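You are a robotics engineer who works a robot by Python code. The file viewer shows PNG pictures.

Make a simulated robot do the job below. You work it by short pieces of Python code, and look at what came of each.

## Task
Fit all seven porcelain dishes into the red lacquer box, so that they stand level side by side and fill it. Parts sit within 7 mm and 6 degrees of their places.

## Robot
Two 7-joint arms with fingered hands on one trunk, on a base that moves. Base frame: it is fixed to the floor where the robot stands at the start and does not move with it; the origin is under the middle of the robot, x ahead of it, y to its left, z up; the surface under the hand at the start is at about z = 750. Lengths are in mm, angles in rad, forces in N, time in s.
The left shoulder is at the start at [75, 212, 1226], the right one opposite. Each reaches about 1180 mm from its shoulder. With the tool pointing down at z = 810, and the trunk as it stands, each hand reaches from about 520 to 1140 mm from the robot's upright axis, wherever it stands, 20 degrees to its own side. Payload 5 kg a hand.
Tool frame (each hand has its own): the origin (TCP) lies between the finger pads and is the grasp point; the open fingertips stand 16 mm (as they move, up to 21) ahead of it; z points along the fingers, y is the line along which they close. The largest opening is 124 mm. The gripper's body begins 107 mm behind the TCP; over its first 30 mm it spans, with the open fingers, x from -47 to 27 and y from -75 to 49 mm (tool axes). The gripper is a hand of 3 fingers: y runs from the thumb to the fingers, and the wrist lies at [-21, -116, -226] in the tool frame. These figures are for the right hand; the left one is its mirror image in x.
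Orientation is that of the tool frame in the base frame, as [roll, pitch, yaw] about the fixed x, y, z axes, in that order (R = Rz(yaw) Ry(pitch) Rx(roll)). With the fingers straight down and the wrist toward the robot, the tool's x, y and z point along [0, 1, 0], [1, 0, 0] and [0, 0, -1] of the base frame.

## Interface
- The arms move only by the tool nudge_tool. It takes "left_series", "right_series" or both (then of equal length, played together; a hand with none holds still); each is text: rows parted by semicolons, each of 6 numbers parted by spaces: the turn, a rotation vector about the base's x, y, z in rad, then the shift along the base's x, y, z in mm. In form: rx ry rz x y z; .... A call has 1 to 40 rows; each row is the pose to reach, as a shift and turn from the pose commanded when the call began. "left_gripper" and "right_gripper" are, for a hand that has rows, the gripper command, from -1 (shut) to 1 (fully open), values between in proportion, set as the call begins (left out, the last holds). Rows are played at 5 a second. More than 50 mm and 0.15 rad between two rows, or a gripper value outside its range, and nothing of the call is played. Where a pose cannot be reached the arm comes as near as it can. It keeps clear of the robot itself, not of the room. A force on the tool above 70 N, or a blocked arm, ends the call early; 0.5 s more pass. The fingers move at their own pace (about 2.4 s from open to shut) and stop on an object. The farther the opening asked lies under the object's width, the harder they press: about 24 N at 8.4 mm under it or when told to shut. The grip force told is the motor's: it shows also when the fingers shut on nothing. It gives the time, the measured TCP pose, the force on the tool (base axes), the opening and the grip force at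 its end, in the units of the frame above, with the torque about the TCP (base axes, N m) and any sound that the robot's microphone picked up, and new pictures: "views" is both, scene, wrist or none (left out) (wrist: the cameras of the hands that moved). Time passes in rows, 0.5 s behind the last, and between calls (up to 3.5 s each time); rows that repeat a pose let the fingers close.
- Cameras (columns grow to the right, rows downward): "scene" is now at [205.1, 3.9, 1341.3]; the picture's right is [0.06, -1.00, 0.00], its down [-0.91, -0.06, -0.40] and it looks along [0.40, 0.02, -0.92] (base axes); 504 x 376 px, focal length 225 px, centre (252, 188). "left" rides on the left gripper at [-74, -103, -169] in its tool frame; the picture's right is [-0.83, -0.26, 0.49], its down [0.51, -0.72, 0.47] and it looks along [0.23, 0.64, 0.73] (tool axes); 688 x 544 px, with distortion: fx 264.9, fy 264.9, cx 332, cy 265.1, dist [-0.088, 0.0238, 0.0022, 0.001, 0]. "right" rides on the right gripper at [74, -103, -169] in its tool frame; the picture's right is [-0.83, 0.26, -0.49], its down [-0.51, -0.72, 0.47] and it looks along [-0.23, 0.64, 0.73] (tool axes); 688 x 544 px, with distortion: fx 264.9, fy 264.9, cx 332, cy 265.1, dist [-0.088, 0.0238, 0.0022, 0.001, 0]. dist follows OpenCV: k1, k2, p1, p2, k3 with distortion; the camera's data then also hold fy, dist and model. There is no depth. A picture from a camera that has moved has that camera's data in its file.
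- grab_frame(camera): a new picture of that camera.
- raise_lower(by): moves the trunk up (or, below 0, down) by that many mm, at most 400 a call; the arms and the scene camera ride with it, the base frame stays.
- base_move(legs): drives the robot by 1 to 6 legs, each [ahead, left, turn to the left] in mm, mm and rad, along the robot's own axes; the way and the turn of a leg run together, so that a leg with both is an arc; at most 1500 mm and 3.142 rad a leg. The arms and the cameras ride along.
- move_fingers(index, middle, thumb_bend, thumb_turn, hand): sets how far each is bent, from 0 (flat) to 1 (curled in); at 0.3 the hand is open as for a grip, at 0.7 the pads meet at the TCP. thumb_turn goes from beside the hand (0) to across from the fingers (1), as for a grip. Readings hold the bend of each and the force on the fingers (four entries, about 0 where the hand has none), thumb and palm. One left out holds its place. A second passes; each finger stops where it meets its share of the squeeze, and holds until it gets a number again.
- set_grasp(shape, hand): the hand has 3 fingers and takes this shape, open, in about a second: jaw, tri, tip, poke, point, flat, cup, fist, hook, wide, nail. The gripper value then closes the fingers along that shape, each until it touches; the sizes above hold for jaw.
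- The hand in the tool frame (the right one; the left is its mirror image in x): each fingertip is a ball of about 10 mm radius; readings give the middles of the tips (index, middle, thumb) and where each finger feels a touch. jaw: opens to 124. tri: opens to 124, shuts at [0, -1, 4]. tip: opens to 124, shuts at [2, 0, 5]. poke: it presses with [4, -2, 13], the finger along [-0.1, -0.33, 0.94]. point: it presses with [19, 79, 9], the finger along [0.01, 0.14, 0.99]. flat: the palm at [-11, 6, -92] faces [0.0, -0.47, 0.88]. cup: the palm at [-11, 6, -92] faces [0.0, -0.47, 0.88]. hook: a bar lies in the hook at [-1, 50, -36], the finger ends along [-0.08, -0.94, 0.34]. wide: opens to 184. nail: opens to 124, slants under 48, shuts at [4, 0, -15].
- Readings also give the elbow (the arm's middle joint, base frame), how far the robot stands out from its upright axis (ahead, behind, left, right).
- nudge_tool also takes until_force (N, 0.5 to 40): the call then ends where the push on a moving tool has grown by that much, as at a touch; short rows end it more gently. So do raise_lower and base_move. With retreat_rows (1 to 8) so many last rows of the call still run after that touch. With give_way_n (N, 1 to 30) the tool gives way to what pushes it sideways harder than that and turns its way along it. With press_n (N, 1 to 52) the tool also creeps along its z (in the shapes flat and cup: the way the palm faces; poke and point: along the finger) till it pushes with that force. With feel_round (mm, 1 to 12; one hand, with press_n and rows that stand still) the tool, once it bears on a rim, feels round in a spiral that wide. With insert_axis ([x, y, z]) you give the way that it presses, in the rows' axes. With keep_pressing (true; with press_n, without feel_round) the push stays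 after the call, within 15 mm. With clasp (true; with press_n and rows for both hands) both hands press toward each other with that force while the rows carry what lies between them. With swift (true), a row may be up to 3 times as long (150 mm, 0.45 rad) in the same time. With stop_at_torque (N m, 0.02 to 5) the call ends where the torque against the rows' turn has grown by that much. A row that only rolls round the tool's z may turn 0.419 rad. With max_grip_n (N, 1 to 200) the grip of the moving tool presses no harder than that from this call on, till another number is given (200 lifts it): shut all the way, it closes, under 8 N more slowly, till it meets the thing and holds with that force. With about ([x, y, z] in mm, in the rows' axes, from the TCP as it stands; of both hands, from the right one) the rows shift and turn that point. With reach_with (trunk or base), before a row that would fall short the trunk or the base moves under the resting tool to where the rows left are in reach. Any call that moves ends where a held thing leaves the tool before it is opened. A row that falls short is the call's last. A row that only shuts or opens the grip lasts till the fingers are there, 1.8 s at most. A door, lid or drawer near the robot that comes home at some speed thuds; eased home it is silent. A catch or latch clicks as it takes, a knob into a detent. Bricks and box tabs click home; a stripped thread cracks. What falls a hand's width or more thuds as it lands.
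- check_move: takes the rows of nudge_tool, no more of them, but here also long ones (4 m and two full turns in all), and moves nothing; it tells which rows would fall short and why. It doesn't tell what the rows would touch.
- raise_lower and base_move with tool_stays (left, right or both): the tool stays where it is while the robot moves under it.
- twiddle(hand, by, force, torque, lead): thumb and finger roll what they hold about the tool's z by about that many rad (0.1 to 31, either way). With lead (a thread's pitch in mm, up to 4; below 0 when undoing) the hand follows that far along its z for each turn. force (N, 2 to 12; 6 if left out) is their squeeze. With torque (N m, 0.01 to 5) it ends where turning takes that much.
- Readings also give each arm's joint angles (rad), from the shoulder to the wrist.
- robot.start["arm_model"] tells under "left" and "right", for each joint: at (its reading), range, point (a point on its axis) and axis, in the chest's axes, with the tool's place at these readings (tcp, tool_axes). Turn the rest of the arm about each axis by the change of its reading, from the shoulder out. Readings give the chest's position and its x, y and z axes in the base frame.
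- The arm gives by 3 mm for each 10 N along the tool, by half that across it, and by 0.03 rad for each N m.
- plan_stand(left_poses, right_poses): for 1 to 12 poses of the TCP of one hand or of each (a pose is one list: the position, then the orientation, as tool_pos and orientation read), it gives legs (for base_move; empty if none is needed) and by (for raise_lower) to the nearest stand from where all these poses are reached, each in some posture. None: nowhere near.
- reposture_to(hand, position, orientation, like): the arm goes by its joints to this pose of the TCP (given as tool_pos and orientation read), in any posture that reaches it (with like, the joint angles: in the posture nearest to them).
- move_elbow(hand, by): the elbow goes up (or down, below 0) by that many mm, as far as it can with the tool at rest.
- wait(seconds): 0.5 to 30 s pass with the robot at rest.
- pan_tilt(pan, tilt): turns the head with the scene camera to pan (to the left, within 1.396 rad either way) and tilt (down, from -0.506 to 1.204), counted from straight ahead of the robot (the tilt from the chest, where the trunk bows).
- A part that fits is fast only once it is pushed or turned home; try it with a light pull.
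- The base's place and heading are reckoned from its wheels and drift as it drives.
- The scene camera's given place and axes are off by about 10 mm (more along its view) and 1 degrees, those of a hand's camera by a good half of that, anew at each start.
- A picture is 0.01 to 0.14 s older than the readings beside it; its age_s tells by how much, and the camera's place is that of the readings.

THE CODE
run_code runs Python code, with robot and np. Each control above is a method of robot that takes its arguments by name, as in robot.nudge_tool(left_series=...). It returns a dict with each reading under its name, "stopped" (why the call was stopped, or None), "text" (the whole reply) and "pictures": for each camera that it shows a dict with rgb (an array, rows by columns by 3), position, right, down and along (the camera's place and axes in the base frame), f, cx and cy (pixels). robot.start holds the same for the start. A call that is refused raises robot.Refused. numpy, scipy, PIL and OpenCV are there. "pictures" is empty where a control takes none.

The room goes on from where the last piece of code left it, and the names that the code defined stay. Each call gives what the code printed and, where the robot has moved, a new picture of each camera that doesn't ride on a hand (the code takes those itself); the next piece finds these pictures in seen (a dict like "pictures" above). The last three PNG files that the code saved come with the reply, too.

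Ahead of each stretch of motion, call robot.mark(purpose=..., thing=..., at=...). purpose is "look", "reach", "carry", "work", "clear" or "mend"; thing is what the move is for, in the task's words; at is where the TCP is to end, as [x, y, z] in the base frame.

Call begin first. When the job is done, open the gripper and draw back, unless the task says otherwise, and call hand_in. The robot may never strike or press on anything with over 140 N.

Request:
begin()

```text
The code runs in /workdir/runs/start0.
t: 0.0
left_tool_pos: [740.4, 200.9, 1005.3]
left_orientation: [-3.141, 0.0, 1.571]
left_force: [0.2, 0.5, 0.7]
left_moment: [0.02, -0.03, -0.02]
left_gripper_width: 124.1
left_gripper_force: 0.0
left_shape: jaw
left_bend: [0.3, 0.3, 0.3, 0.97]
left_finger forces: [0.0, 0.1, 0.1, 0.0, 0.1, 0.1]
left_fingertips: [[-9.2, 70.9, 3.8], [16.2, 70.9, 5.2], [-0.1, -72.2, 1.5]]
left_joint angles: [1.129, 0.234, -0.143, 2.023, 0.25, -1.969, 0.248]
left_elbow: [377.2, 318.4, 873.0]
right_tool_pos: [685.1, -272.5, 983.2]
right_orientation: [-3.141, 0.001, 1.571]
right_force: [-0.1, -0.5, -0.1]
right_moment: [0.01, 0.0, -0.01]
right_gripper_width: 123.4
right_gripper_force: 0.0
right_shape: jaw
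right_bend: [0.3, 0.3, 0.3, 0.97]
right_finger forces: [0.1, 0.0, 0.1, 0.0, 0.0, 0.0]
right_fingertips: [[9.7, 71.6, 3.9], [-15.5, 72.0, 4.6], [0.2, -72.6, 1.8]]
right_joint angles: [0.997, 0.394, -0.052, 2.15, 0.412, -1.944, 0.274]
right_elbow: [319.7, -391.0, 856.0]
trunk travel left (down, up): [-421.0, 142.0]
robot x, y, heading: [1.2, 3.0, 0.002]
stands out: [836.0, 263.0, 391.0, 475.0]
chest position: [58.0, -0.6, 1235.0]
chest axes: [[0.8814, 0.0, -0.4723], [0.0, 1.0, 0.0], [0.4723, 0.0, 0.8814]]
head pan, tilt: [0.061, 1.157]
at 0 s; pictures: scene
```

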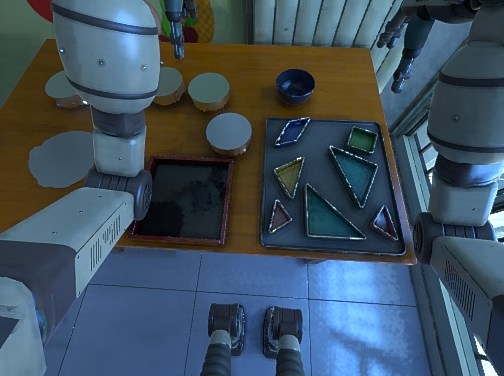

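```python
import numpy as np, cv2
from PIL import Image
print(robot.start.keys())
P={}
for c in ['scene','left','right']:
    r=robot.grab_frame(camera=c)
    p=r['pictures'][c]; P[c]=p
    print(c,{k:v for k,v in p.items() if k!='rgb'})
    im=Image.fromarray(p['rgb'])
    if c=='scene':
        im=im.crop((110,60,440,280)).resize((330*5,220*5),Image.LANCZOS)
    else:
        im=im.resize((688*2,544*2),Image.LANCZOS)
    im.save(f'{c}0.png')
print(robot.start['arm_model'])
```

```text
dict_keys(['stopped', 'text', 't', 'left_tool_pos', 'left_orientation', 'left_force', 'left_moment', 'left_gripper_width', 'left_gripper_force', 'left_shape', 'left_bend', 'left_finger forces', 'left_fingertips', 'left_joint angles', 'left_elbow', 'right_tool_pos', 'right_orientation', 'right_force', 'right_moment', 'right_gripper_width', 'right_gripper_force', 'right_shape', 'right_bend', 'right_finger forces', 'right_fingertips', 'right_joint angles', 'right_elbow', 'trunk travel left (down, up)', 'robot x, y, heading', 'stands out', 'chest position', 'chest axes', 'head pan, tilt', 'pictures', 'arm_model'])
scene {'position': array([ 205.1,    3.9, 1341.3]), 'right': array([ 0.0603, -0.9982,  0.    ]), 'down': array([-0.9143, -0.0553, -0.4013]), 'along': array([ 0.4006,  0.0242, -0.9159]), 'f': 225.4, 'cx': 252.0, 'cy': 188.0, 'age_s': 0.029}
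left {'position': array([ 638.1,  127.7, 1173.9]), 'right': array([-0.2622, -0.83  , -0.4922]), 'down': array([-0.7222,  0.5071, -0.4705]), 'along': array([ 0.6401,  0.2321, -0.7324]), 'f': 264.9, 'cx': 332.0, 'cy': 265.1, 'fy': 264.9, 'dist': array([-0.088 ,  0.0238,  0.0022,  0.001 ,  0.    ]), 'model': 'radial', 'age_s': 0.039}
right {'position': array([ 581.2, -197.7, 1151.4]), 'right': array([ 0.2618, -0.8312,  0.4906]), 'down': array([-0.7214, -0.5062, -0.4725]), 'along': array([ 0.6411, -0.2302, -0.7322]), 'f': 264.9, 'cx': 332.0, 'cy': 265.1, 'fy': 264.9, 'dist': array([-0.088 ,  0.0238,  0.0022,  0.001 ,  0.    ]), 'model': 'radial', 'age_s': 0.035}
{'left': {'at': [1.12853, 0.23422, -0.14312, 2.02284, 0.25028, -1.96856, 0.24784], 'range': [[-1.15192, 2.96706], [-0.40143, 2.56563], [-2.56563, 2.56563], [0.03491, 2.51327], [-2.86234, 2.86234], [-2.00713, 2.00713], [-3.00197, 3.00197]], 'point': [[20.0, 127.9, 0.0], [20.0, 211.7, 0.0], [146.2, 245.0, -59.8], [456.8, 317.8, -167.6], [495.7, 291.1, -29.6], [502.9, 223.2, 262.8], [552.8, 223.2, 239.7]], 'axis': [[0.0, -1.0, 0.0], [0.428, 0.0, 0.9038], [-0.8791, -0.2321, 0.4163], [0.1466, -0.9628, -0.2272], [-0.0239, 0.2261, -0.9738], [-0.103, -0.9695, -0.2226], [-0.9075, -0.0001, 0.42]], 'slides': [False, False, False, False, False, False, False], 'tcp': [711.4, 201.9, 118.7], 'tool_axes': [[-0.0001, 1.0, 0.0], [0.8816, 0.0001, 0.472], [0.472, 0.0, -0.8816]]}, 'right': {'at': [0.99571, 0.39497, -0.05306, 2.14955, 0.41207, -1.94395, 0.27332], 'range': [[-1.15192, 2.96706], [-0.40143, 2.56563], [-2.56563, 2.56563], [0.03491, 2.51327], [-2.86234, 2.86234], [-2.00713, 2.00713], [-3.00197, 3.00197]], 'point': [[20.0, -128.0, 0.0], [20.0, -211.7, 0.0], [131.2, -267.0, -72.0], [410.6, -394.1, -210.5], [451.3, -369.2, -72.7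], [464.9, -293.7, 217.6], [514.9, -293.7, 194.6]], 'axis': [[0.0, -1.0, 0.0], [-0.5439, 0.0, -0.8392], [0.7745, -0.3848, -0.502], [-0.2937, -0.9217, 0.2535], [0.0453, 0.2514, 0.9668], [0.1133, -0.9629, 0.2451], [0.9077, 0.0, -0.4197]], 'slides': [False, False, False, False, False, False, False], 'tcp': [673.5, -272.3, 73.6], 'tool_axes': [[0.0, 1.0, -0.0001], [0.8814, 0.0001, 0.4723], [0.4723, -0.0001, -0.8814]]}}
at 0 s; pictures: scene0.png, left0.png, right0.png
```

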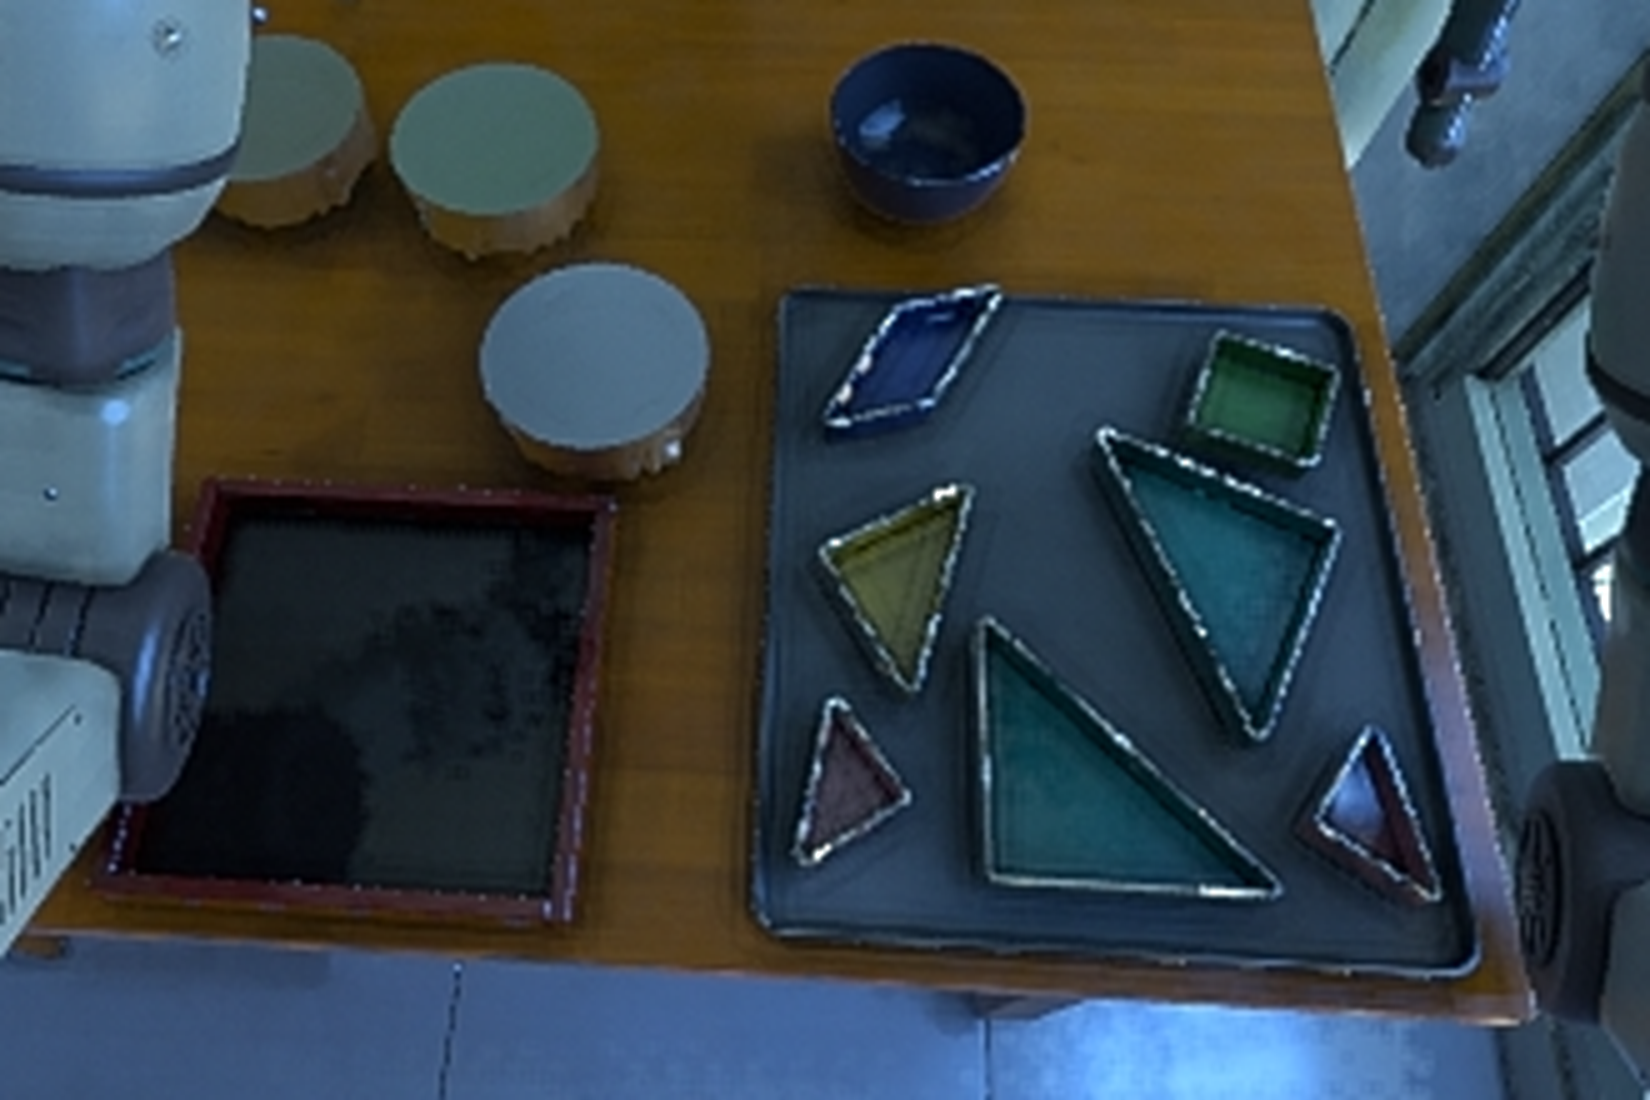

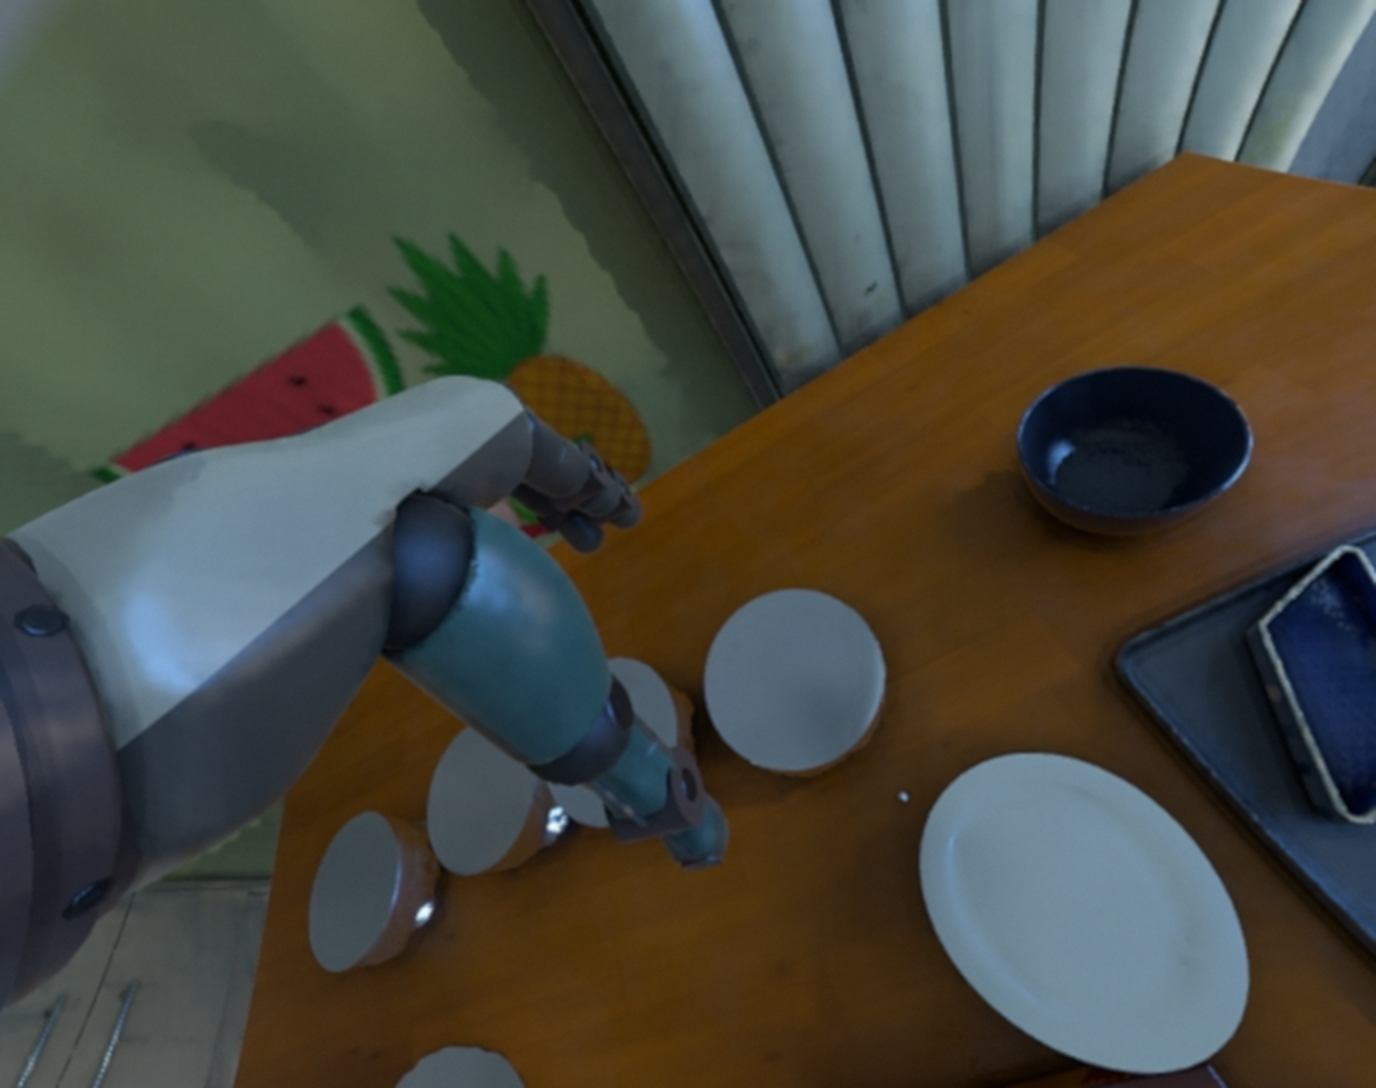

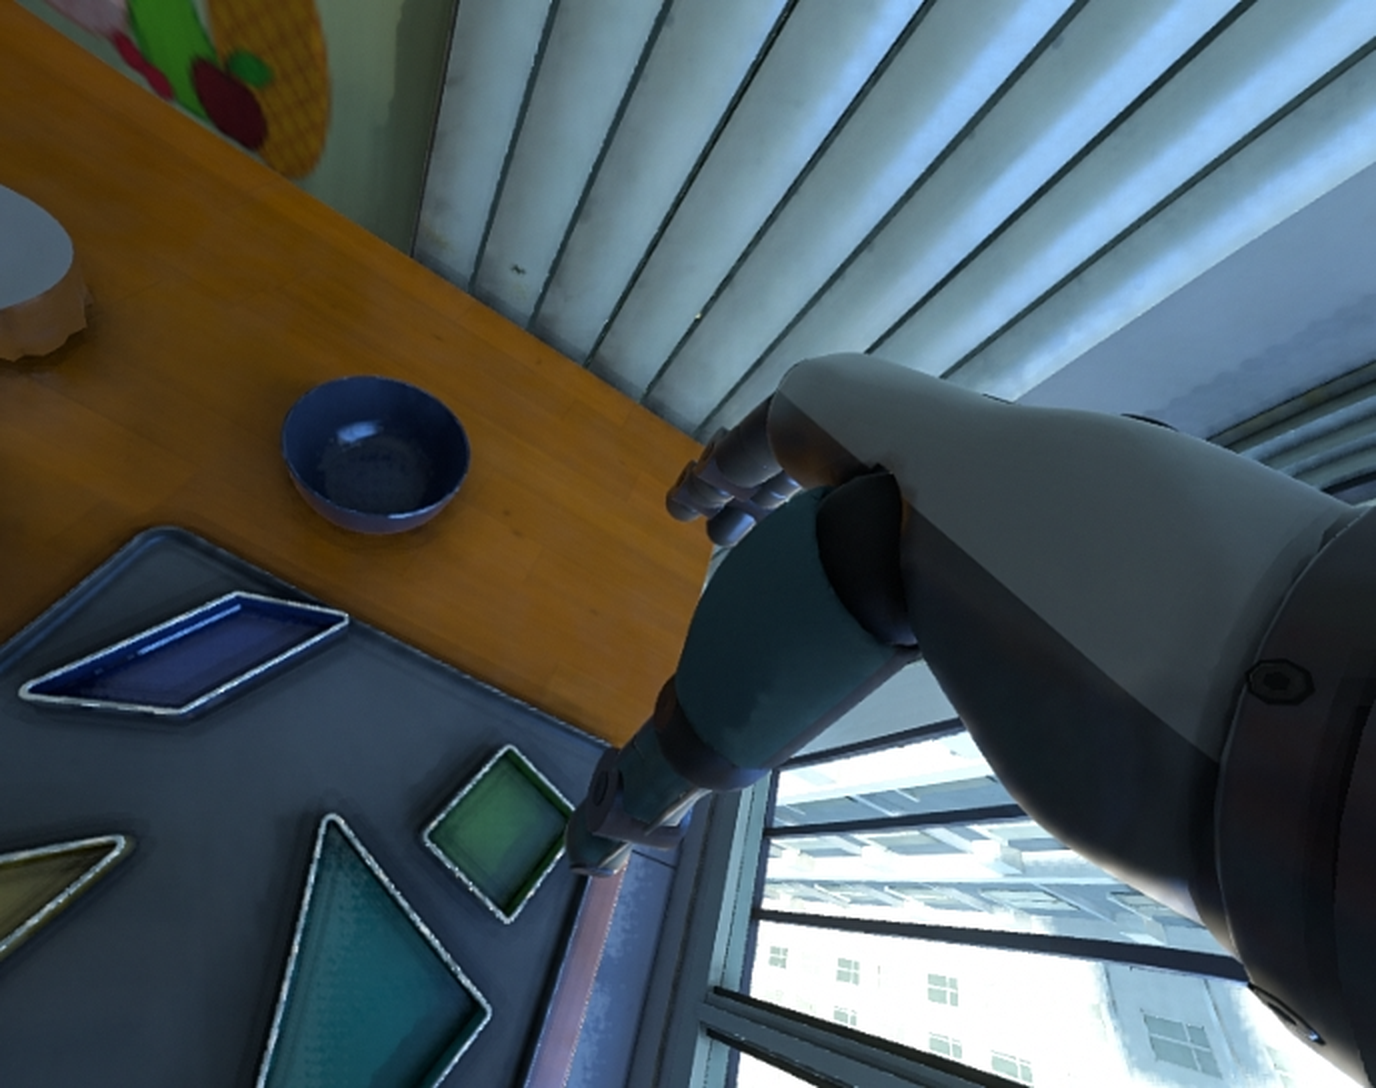

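```python
from scipy.spatial.transform import Rotation as Rot
def proj(p,X):
    X=np.asarray(X,float); d=X-p['position']
    x=d@p['right']; y=d@p['down']; z=d@p['along']
    x=x/z; y=y/z
    if 'dist' in p and p['dist'] is not None:
        k1,k2,p1,p2,k3=p['dist']; r2=x*x+y*y
        f=1+k1*r2+k2*r2**2+k3*r2**3
        x,y=x*f+2*p1*x*y+p2*(r2+2*x*x), y*f+p1*(r2+2*y*y)+2*p2*x*y
    return np.stack([p['f']*x+p['cx'],p.get('fy',p['f'])*y+p['cy']],-1)
def ray(p,uv):
    uv=np.asarray(uv,float).reshape(-1,2)
    if 'dist' in p:
        K=np.array([[p['f'],0,p['cx']],[0,p.get('fy',p['f']),p['cy']],[0,0,1]])
        n=cv2.undistortPointsIter(uv.reshape(-1,1,2),K,np.array(p['dist'],float),None,None,(3,100,1e-9)).reshape(-1,2)
    else:
        n=(uv-[p['cx'],p['cy']])/p['f']
    return n[:,:1]*p['right']+n[:,1:]*p['down']+p['along']
def back(p,uv,z):
    d=ray(p,uv); t=(z-p['position'][2])/d[:,2]
    return p['position']+d*t[:,None]
def ortho(p,z,xr,yr,s=2.0,img=None):
    # up = +x, left = +y
    xs=np.arange(xr[1],xr[0],-1/s); ys=np.arange(yr[1],yr[0],-1/s)
    X,Y=np.meshgrid(xs,ys,indexing='ij')
    W=np.stack([X,Y,np.full_like(X,z)],-1)
    uv=proj(p,W).astype(np.float32)
    dd=W-p['position']; zz=dd@p['along']; bad=(zz<1e-3)|(np.linalg.norm(dd,axis=-1)>2.6*zz)
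    uv[bad]=-100
    return cv2.remap(p['rgb'] if img is None else img,uv[...,0]-0.0,uv[...,1]-0.0,cv2.INTER_CUBIC)
def grid(im,xr,yr,s,step=50):
    im=im.copy()
    for x in range(int(np.ceil(xr[0]/step)*step),int(xr[1]),step):
        v=int(round((xr[1]-x)*s)); cv2.line(im,(0,v),(12,v),(255,255,0),1); cv2.putText(im,str(x),(14,v+4),0,0.45,(255,255,0),1)
        for y in range(int(np.ceil(yr[0]/step)*step),int(yr[1]),step):
            u=int(round((yr[1]-y)*s)); cv2.drawMarker(im,(u,v),(255,255,0),cv2.MARKER_CROSS,5,1)
    for y in range(int(np.ceil(yr[0]/step)*step),int(yr[1]),step):
        u=int(round((yr[1]-y)*s)); cv2.putText(im,str(y),(u-14,14),0,0.45,(255,255,0),1)
    return im
def gam(im,g=0.65):
    return (255*(im/255.0)**g).astype(np.uint8)
fr=[robot.grab_frame(camera='scene')['pictures']['scene']['rgb'].astype(float) for i in range(8)]
print([np.abs(f-fr[0]).mean() for f in fr])
S0=dict(P['scene']); S0['rgb']=np.mean(fr,0).round().astype(np.uint8)
xr=(280,760); yr=(-400,360)
Image.fromarray(grid(gam(ortho(S0,775,xr,yr,2.2)),xr,yr,2.2)).save('o1.png')
Image.fromarray(grid(gam(ortho(P['right'],775,xr,yr,2.2)),xr,yr,2.2)).save('o2.png')
```

```text
[np.float64(0.0), np.float64(0.8344590791399302), np.float64(0.8326789935832489), np.float64(0.8325013368231453), np.float64(0.8317959867161995), np.float64(0.8306737588652482), np.float64(0.8315778734661713), np.float64(0.8317080378250591)]
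at 0 s; pictures: o1.png, o2.png
```

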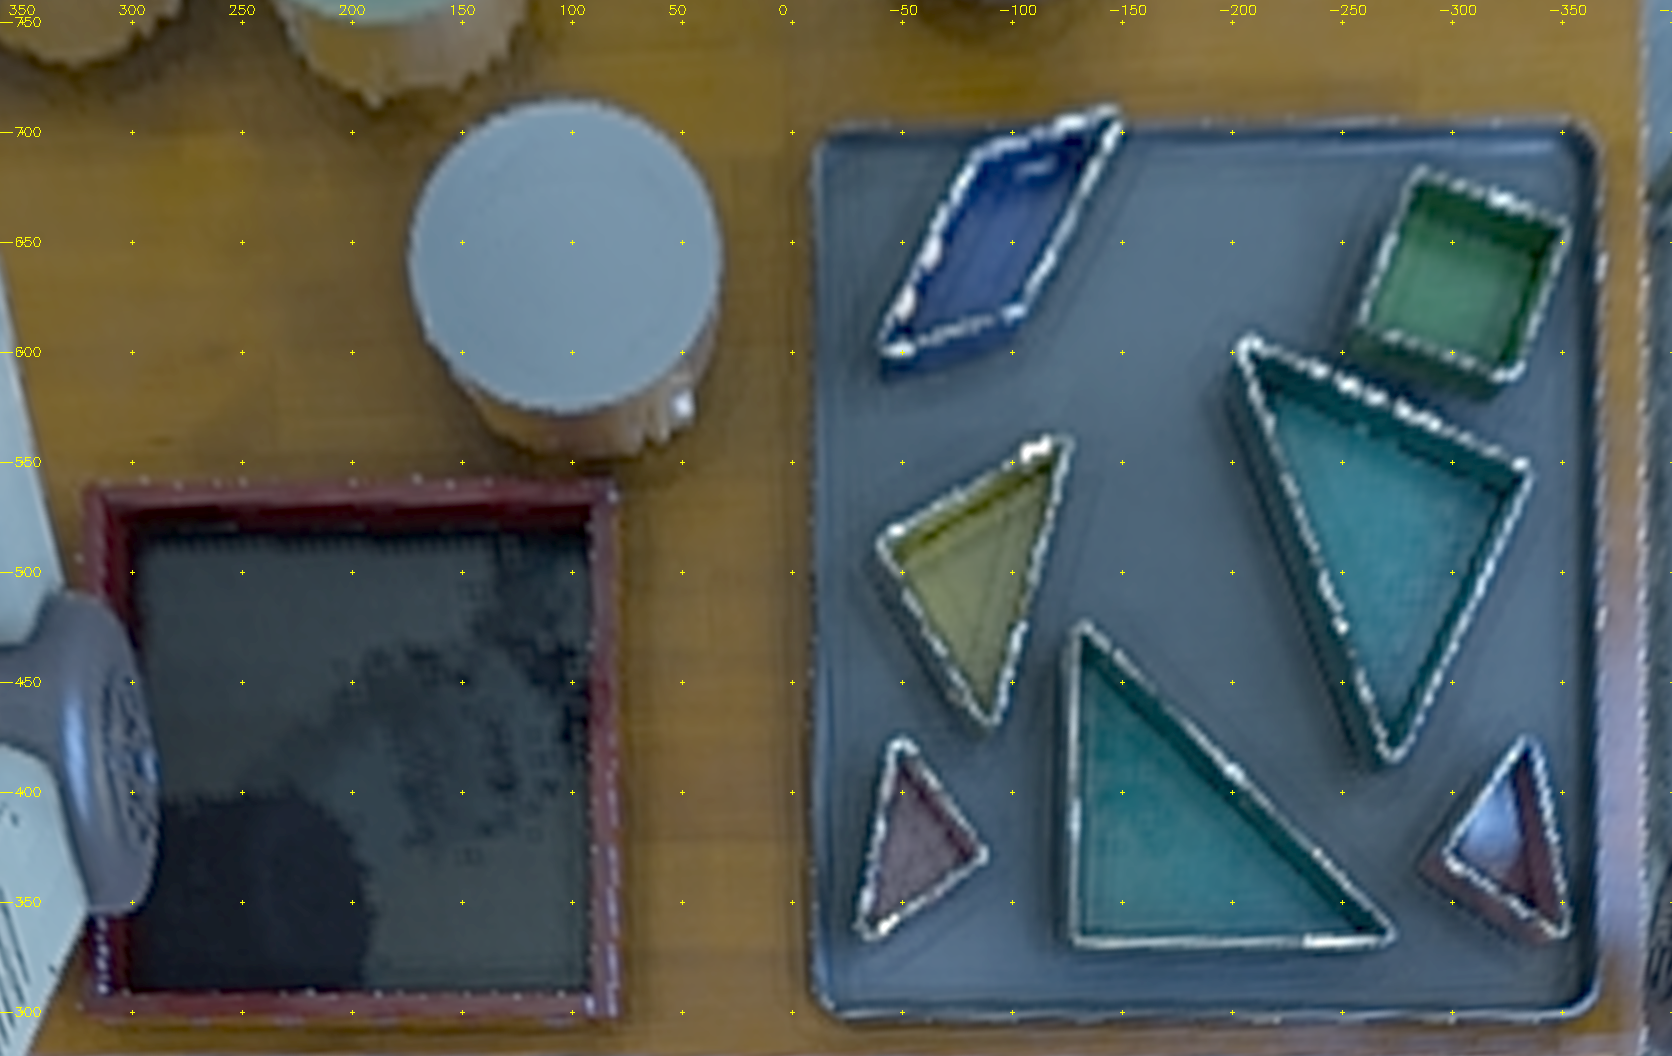

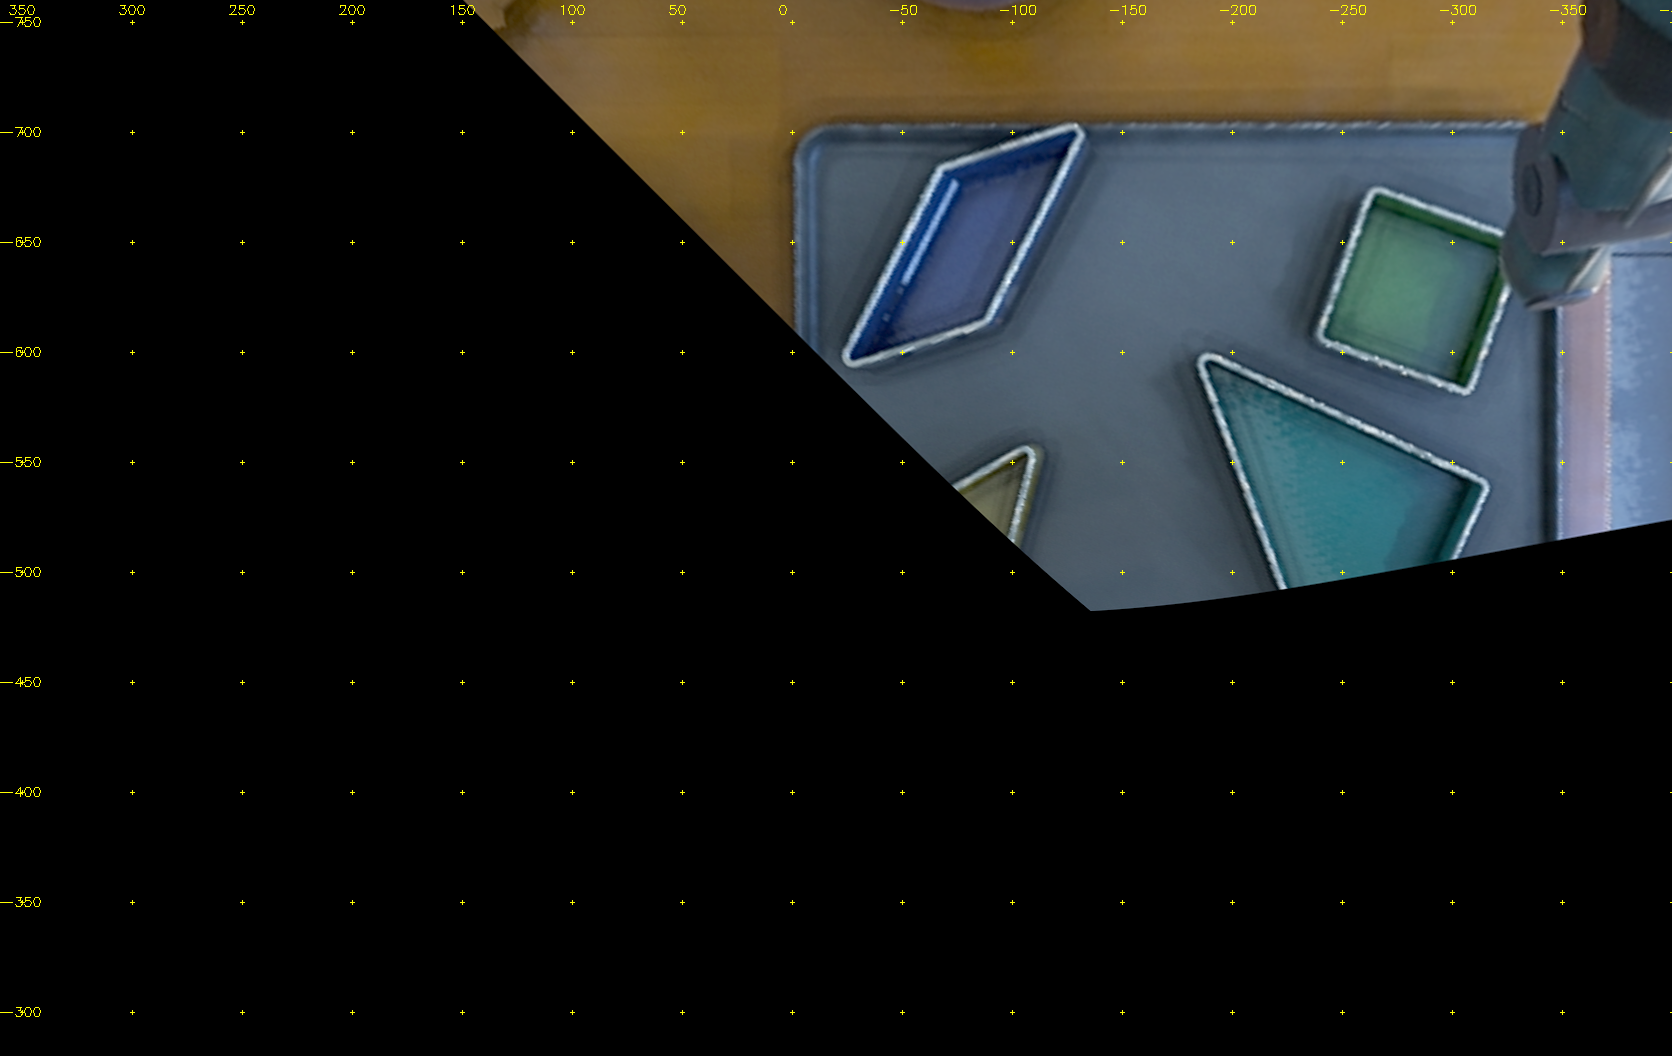

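```python
from scipy.optimize import least_squares
AM=robot.start['arm_model']
def fk(q,hand='right',full=False):
    m=AM[hand]; R=np.eye(3); t=np.zeros(3); pts=[]
    for i in range(7):
        a=np.array(m['axis'][i]); p=np.array(m['point'][i])
        pts.append(R@p+t)
        Ri=Rot.from_rotvec(a/np.linalg.norm(a)*(q[i]-m['at'][i])).as_matrix()
        t=R@(p-Ri@p)+t; R=R@Ri
    tcp=R@np.array(m['tcp'])+t; Rt=R@np.array(m['tool_axes']).T
    return (tcp,Rt,np.array(pts)) if full else (tcp,Rt)
CH0=np.array(robot.start['chest position']); CR0=np.array(robot.start['chest axes']).T
def fkw(q,hand='right',ch=CH0,cr=CR0):
    tcp,Rt,pts=fk(q,hand,True)
    return cr@tcp+ch, cr@Rt, pts@cr.T+ch
print(fkw(robot.start['right_joint angles']))
R0=np.array([[0,1,0],[1,0,0],[0,0,-1.]]).T
def Rphi(phi): return Rot.from_euler('z',phi,degrees=True).as_matrix()@R0
print('floor/wall',back(S0,[[418,265],[450,376],[425,300]],0))
print('table',back(S0,[[416,263],[371,48],[45,39],[0,110],[115,246]],750))
cur=np.array(robot.start['right_tool_pos'])
def chk(pos,phi):
    d=np.array(pos)-cur
    rows=f"0 0 {np.radians(phi):.3f} {d[0]:.0f} {d[1]:.0f} {d[2]:.0f}"
    return robot.check_move(right_series=rows)
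r=chk([700,-200,775],90); print(r)
r=chk([400,-200,775],0); print(r['text'])
```

```text
(array([ 686.70744468, -272.73637635,  982.8823417 ]), array([[ 7.85383723e-04,  9.99930819e-01,  2.08186886e-03],
       [ 9.99998517e-01, -7.35809603e-04,  1.52271199e-03],
       [ 1.53621001e-03,  2.08076028e-03, -9.99929928e-01]]), array([[  75.628     , -128.6       , 1225.554     ],
       [  75.628     , -212.3       , 1225.554     ],
       [ 139.80956812, -267.47147395, 1109.6092183 ],
       [ 321.04102448, -394.30590464,  855.71414016],
       [ 421.7863292 , -369.55751819,  958.19273483],
       [ 570.37168823, -294.4054341 , 1208.04912198],
       [ 603.67008194, -294.36189636, 1164.23117023]]))
floor/wall [[ 3.74095894e+02 -9.25763627e+02  0.00000000e+00]
 [-1.26331285e+02 -9.60055327e+02 -2.27373675e-13]
 [ 1.96165842e+02 -9.21430491e+02  0.00000000e+00]]
table [[ 284.1227135  -402.0573882   750.        ]
 [1092.36540069 -411.60694671  750.        ]
 [1068.13433008  892.24726477  750.        ]
 [ 699.41310461  886.12611481  750.        ]
 [ 279.75853217  361.68933853  750.        ]]
{'stopped': None, 'text': 'every row is in reach\nright fingertips at the last pose, as now bent (base frame): [[691.0, -129.0, 771.0], [716.0, -128.0, 770.0], [700.0, -272.0, 773.0]]', 'every row is in reach': '', 'right fingertips at the last pose, as now bent (base frame)': [[691.0, -129.0, 771.0], [716.0, -128.0, 770.0], [700.0, -272.0, 773.0]], 'pictures': {}}
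right hand would fall short: row 1 (row 1: joint 4 at its end (1 is at the shoulder); short by 141.0 mm and 0.0 rad; the last pose is in reach with the trunk moved by 50.0 mm; with reach_with the robot looks for a place from which the rows are in reach)
right fingertips at the last pose, as now bent (base frame): [[471.0, -191.0, 771.0], [472.0, -216.0, 770.0], [328.0, -200.0, 773.0]]
at 0 s; pictures: scene
```

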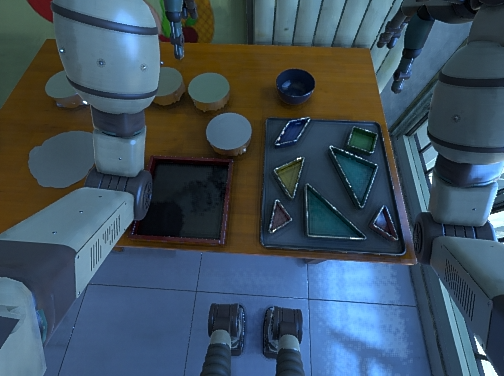

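```python
import time
t0=time.time()
phis=[-150,-120,-90,-60,-30,0,30,60,90,120,150,175]
print('            ',' '.join(f'{p:4d}' for p in phis))
for x in [550,650,750,850,950]:
    for y in [-500,-200,100]:
        out=[]
        for ph in phis:
            r=chk([x,y,772],ph)
            out.append('  ok' if 'every row is in reach' in r['text'] else '   .')
        print(f'{x:5d} {y:5d} ',' '.join(out))
print(time.time()-t0)
```

```text
-150 -120  -90  -60  -30    0   30   60   90  120  150  175
  550  -500     .   ok   ok   ok   ok   ok   ok   ok   ok   ok   ok   ok
  550  -200     .    .   ok   ok   ok   ok   ok   ok   ok   ok   ok   ok
  550   100     .    .    .   ok   ok   ok   ok   ok   ok   ok   ok   ok
  650  -500    ok   ok   ok   ok   ok   ok   ok   ok   ok   ok   ok   ok
  650  -200     .    .   ok   ok   ok   ok   ok   ok   ok   ok   ok   ok
  650   100     .    .    .    .   ok   ok   ok   ok   ok   ok   ok   ok
  750  -500    ok   ok   ok   ok   ok   ok   ok   ok   ok   ok   ok   ok
  750  -200     .   ok   ok   ok   ok   ok   ok   ok   ok   ok   ok   ok
  750   100     .    .    .    .   ok   ok   ok   ok   ok   ok   ok   ok
  850  -500    ok   ok   ok   ok   ok   ok   ok   ok   ok    .    .    .
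  850  -200    ok   ok   ok   ok   ok   ok   ok   ok   ok   ok   ok   ok
  850   100     .    .    .    .   ok   ok   ok   ok   ok   ok    .    .
  950  -500     .    .   ok   ok   ok   ok   ok    .    .    .    .    .
  950  -200     .    .   ok   ok   ok   ok   ok   ok    .    .    .    .
  950   100     .    .    .    .   ok   ok   ok   ok    .    .    .    .
42.90515398979187
at 0 s; pictures: scene
```

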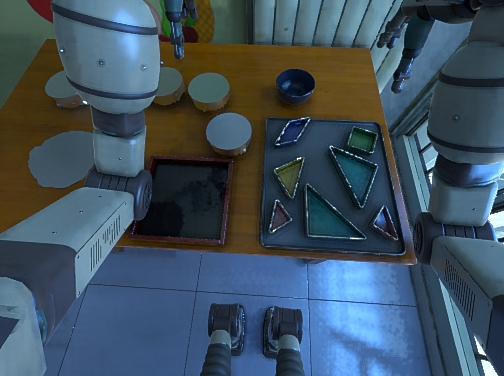

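```python
B=np.array([-260,250,0])
tests={'big2 src':([330,-170],90),'bigR tgt':([465,160],45),'big1 src':([572,-255],-23),'bigN tgt':([375,255],45),
'sm2 src':([392,-298],58),'smA tgt':([500,185],135),'sm1 src':([375,-25],81),'smB tgt':([420,260],90),
'sq src':([665,-300],-18),'sq src b':([640,-255],72),'sq tgt':([495,238],45),'par src':([695,-100],20),'par tgt':([450,285],45),'med src':([535,-65],30),'med tgt':([525,280],0)}
for k,(p,ph) in tests.items():
    print(k,[chk(np.array(p+[z])-B,ph)['text'].split('\n')[0][:150] for z in (772,880)])
```

```text
big2 src ['every row is in reach', 'every row is in reach']
bigR tgt ['every row is in reach', 'every row is in reach']
big1 src ['every row is in reach', 'every row is in reach']
bigN tgt ['every row is in reach', 'every row is in reach']
sm2 src ['every row is in reach', 'every row is in reach']
smA tgt ['every row is in reach', 'every row is in reach']
sm1 src ['every row is in reach', 'every row is in reach']
smB tgt ['every row is in reach', 'every row is in reach']
sq src ['every row is in reach', 'every row is in reach']
sq src b ['right hand would fall short: row 1 (row 1: the arm is stretched; short by 12.0 mm and 0.035 rad; the last pose is in reach with the trunk moved by -50', 'every row is in reach']
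sq tgt ['every row is in reach', 'every row is in reach']
par src ['every row is in reach', 'every row is in reach']
par tgt ['every row is in reach', 'every row is in reach']
med src ['every row is in reach', 'every row is in reach']
med tgt ['every row is in reach', 'every row is in reach']
at 0 s; pictures: scene
```

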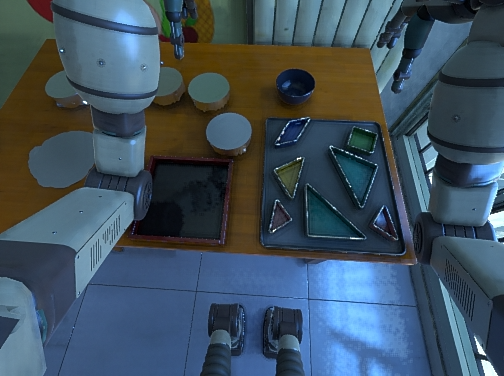

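```python
def snap(cam,n=4):
    rs=[robot.grab_frame(camera=cam) for i in range(n)]
    p=dict(rs[-1]['pictures'][cam]); p['rgb']=np.mean([r['pictures'][cam]['rgb'].astype(float) for r in rs],0).round().astype(np.uint8)
    return p
def toolR(r,h='right'): return Rot.from_euler('xyz',r[h+'_orientation']).as_matrix()
RA=snap('right'); LA=snap('left')
print(robot.grab_frame(camera='right')['text'])
robot.mark(purpose='reach',thing='the dishes and the red lacquer box',at=[425,-22,983])
r=robot.base_move(legs=[[-260,250,0]])
print(r['text']); last=r
S1=snap('scene',6); RB=snap('right'); LB=snap('left')
Image.fromarray(gam(RB['rgb'],0.8)).resize((1376,1088),Image.LANCZOS).save('r.png')
Image.fromarray(gam(LB['rgb'],0.8)).resize((1376,1088),Image.LANCZOS).save('l.png')
```

```text
taken
t: 3.4
left_tool_pos: [482.6, 448.2, 1005.2]
left_orientation: [-3.141, 0.0, 1.569]
left_force: [0.4, -0.1, 0.5]
left_moment: [-0.02, 0.01, -0.02]
left_gripper_width: 124.1
left_gripper_force: 0.0
left_shape: jaw
left_bend: [0.3, 0.3, 0.3, 0.97]
left_finger forces: [0.1, 0.0, 0.0, 0.1, 0.0, 0.0]
left_fingertips: [[-9.2, 70.9, 3.8], [16.2, 70.9, 5.2], [-0.1, -72.2, 1.5]]
left_joint angles: [1.129, 0.234, -0.143, 2.023, 0.25, -1.969, 0.248]
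left_elbow: [121.9, 564.9, 872.7]
right_tool_pos: [425.5, -26.0, 983.3]
right_orientation: [-3.141, 0.001, 1.569]
right_force: [0.0, 0.7, 0.5]
right_moment: [0.02, 0.01, 0.01]
right_gripper_width: 123.7
right_gripper_force: 0.1
right_shape: jaw
right_bend: [0.3, 0.3, 0.3, 0.97]
right_finger forces: [0.0, 0.1, 0.1, 0.1, 0.0, 0.0]
right_fingertips: [[9.7, 71.6, 3.9], [-15.5, 72.0, 4.6], [0.2, -72.6, 1.8]]
right_joint angles: [0.997, 0.394, -0.052, 2.15, 0.412, -1.944, 0.274]
right_elbow: [63.7, -147.0, 854.2]
trunk travel left (down, up): [-421.0, 142.0]
robot x, y, heading: [-259.9, 243.1, -0.002]
stands out: [836.0, 263.0, 391.0, 475.0]
chest position: [-202.2, 248.8, 1236.5]
chest axes: [[0.8814, -0.0015, -0.4724], [0.0018, 1.0, 0.0002], [0.4724, -0.0011, 0.8814]]
head pan, tilt: [0.061, 1.157]
at 3 s; pictures: scene, r.png, l.png
```

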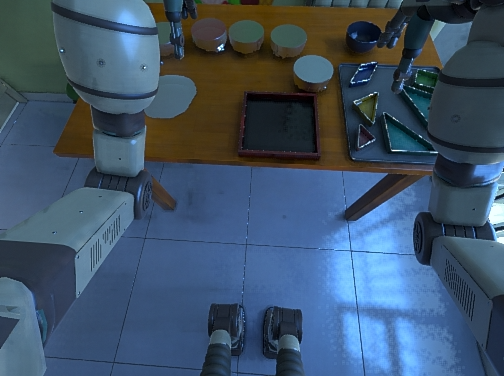

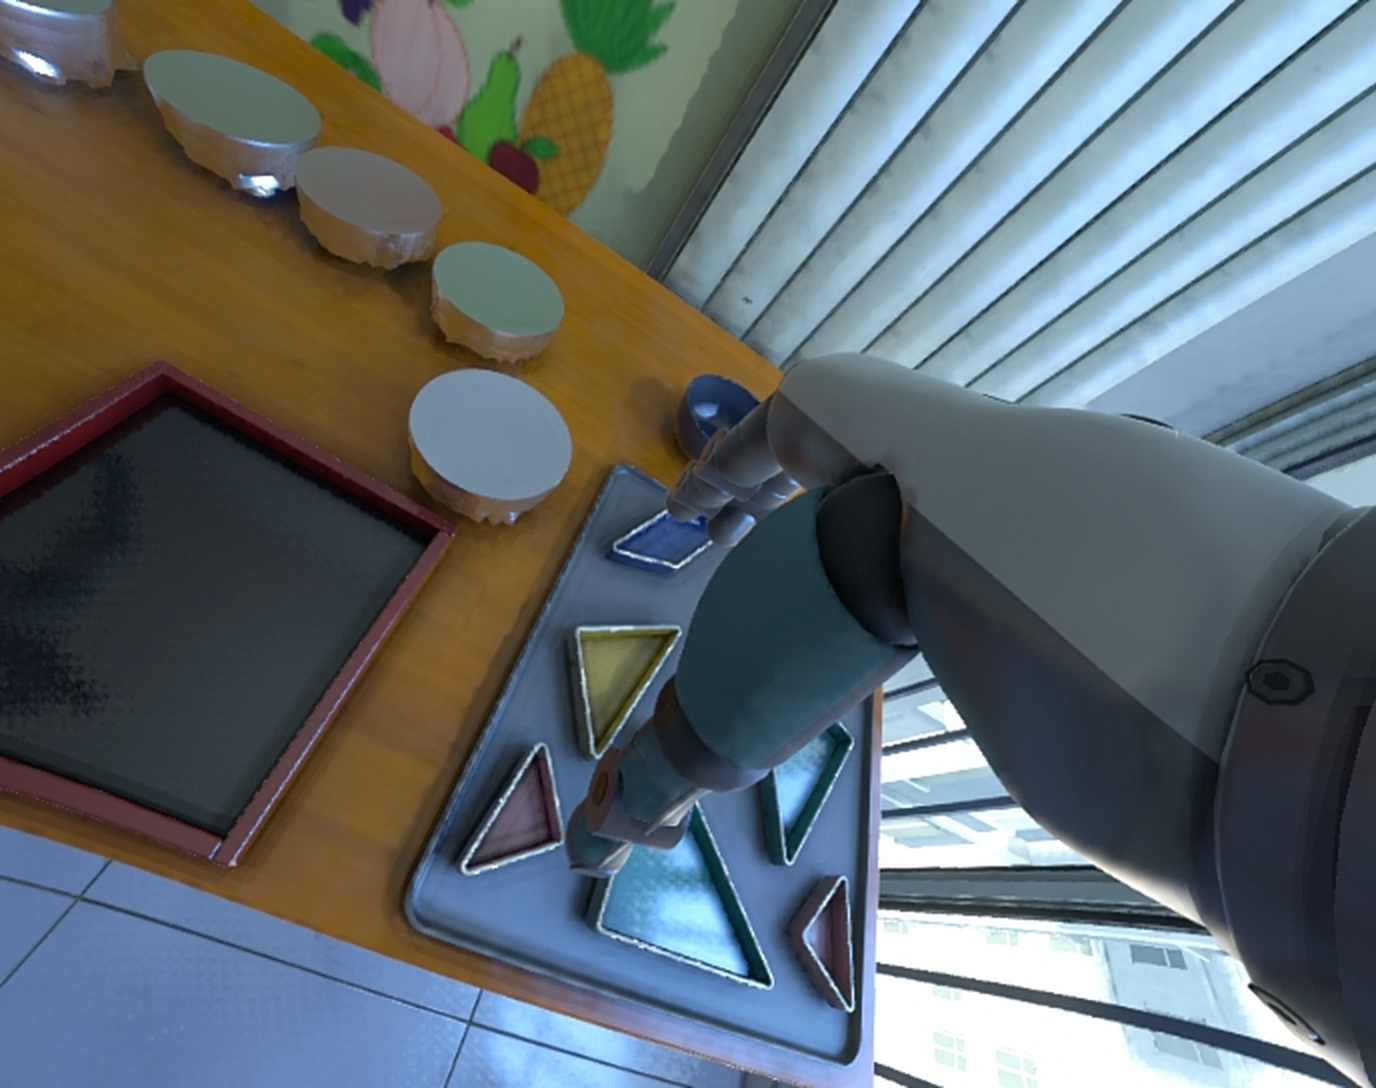

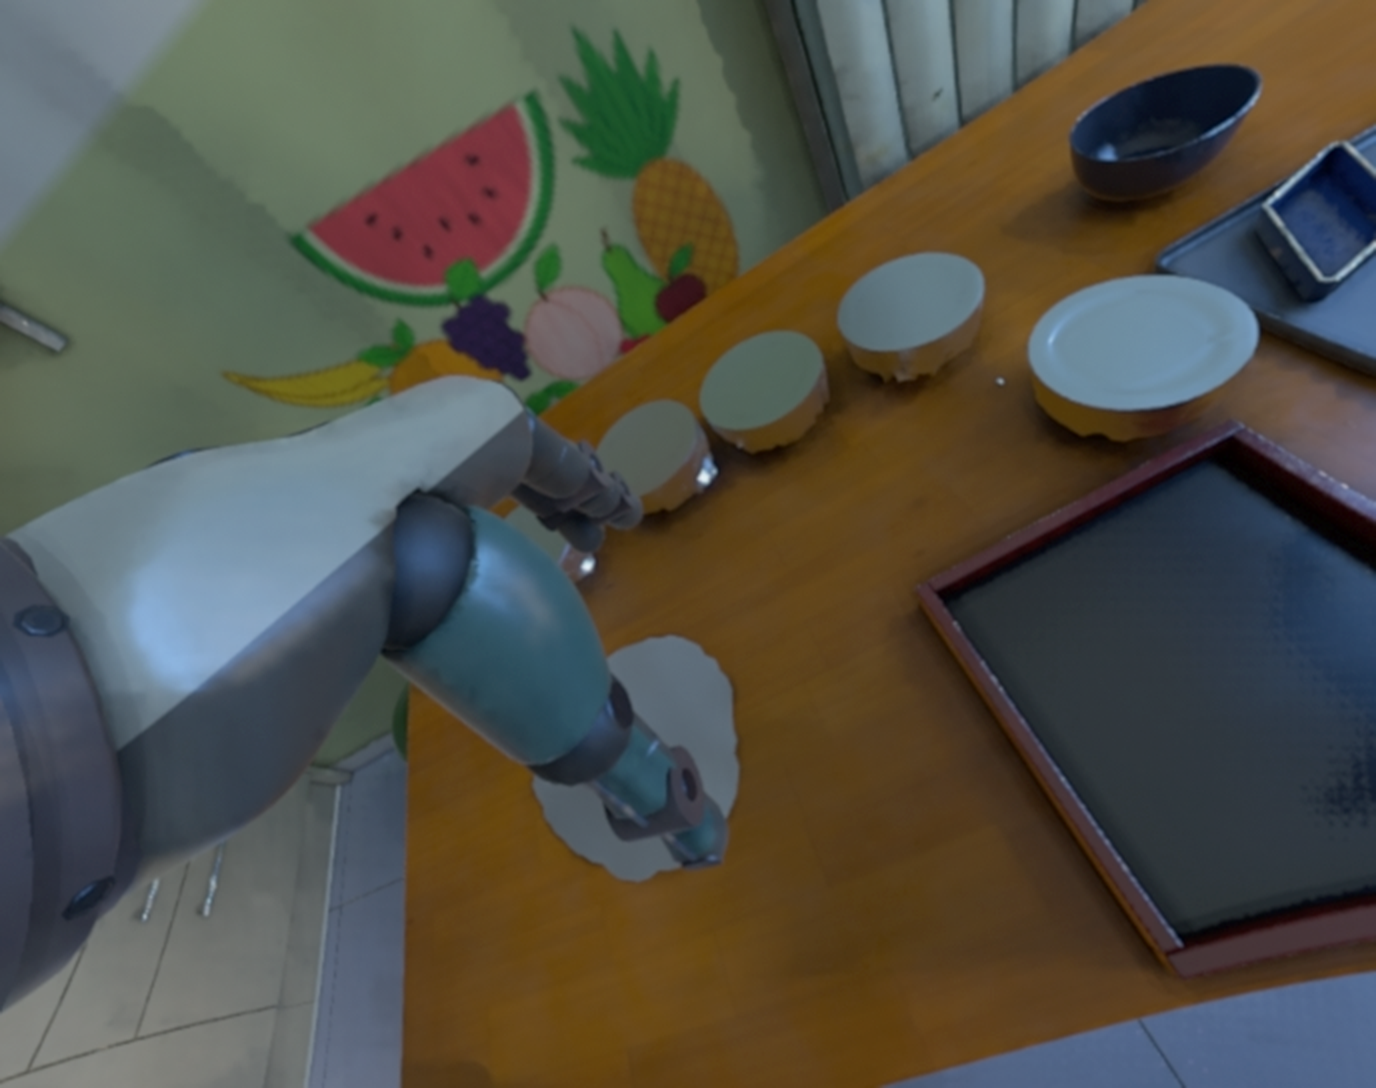

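```python
def camR(p): return np.stack([p['right'],p['down'],p['along']],1)
for p,r_,h in [(RA,robot.start,'right'),(RB,last,'right'),(LA,robot.start,'left'),(LB,last,'left')]:
    Rt=toolR(r_,h); print(h,Rt.T@(p['position']-r_[h+'_tool_pos']), (Rt.T@camR(p)).T.round(4).tolist())
xr=(280,730); yr=(-380,350)
for n,p in [('o1',RB),('o2',LB),('o3',S1)]:
    Image.fromarray(grid(gam(ortho(p,775,xr,yr,2.2)),xr,yr,2.2)).save(n+'.png')
```

```text
right [  74.65292271 -103.98447347 -168.21313982] [[-0.8317, 0.2613, -0.4899], [-0.5056, -0.7212, 0.4734], [-0.2296, 0.6415, 0.732]]
right [  73.9464419  -103.33301074 -168.21281943] [[-0.8309, 0.2608, -0.4914], [-0.5058, -0.7221, 0.472], [-0.2318, 0.6408, 0.7319]]
left [ -73.17916271 -102.41481018 -168.5393331 ] [[-0.8299, -0.2621, 0.4924], [0.5072, -0.7218, 0.4709], [0.232, 0.6406, 0.732]]
left [ -75.38759472 -104.46405811 -167.53811843] [[-0.8303, -0.2613, 0.4924], [0.5067, -0.7217, 0.4715], [0.2322, 0.641, 0.7316]]
at 3 s; pictures: o1.png, o2.png, o3.png
```

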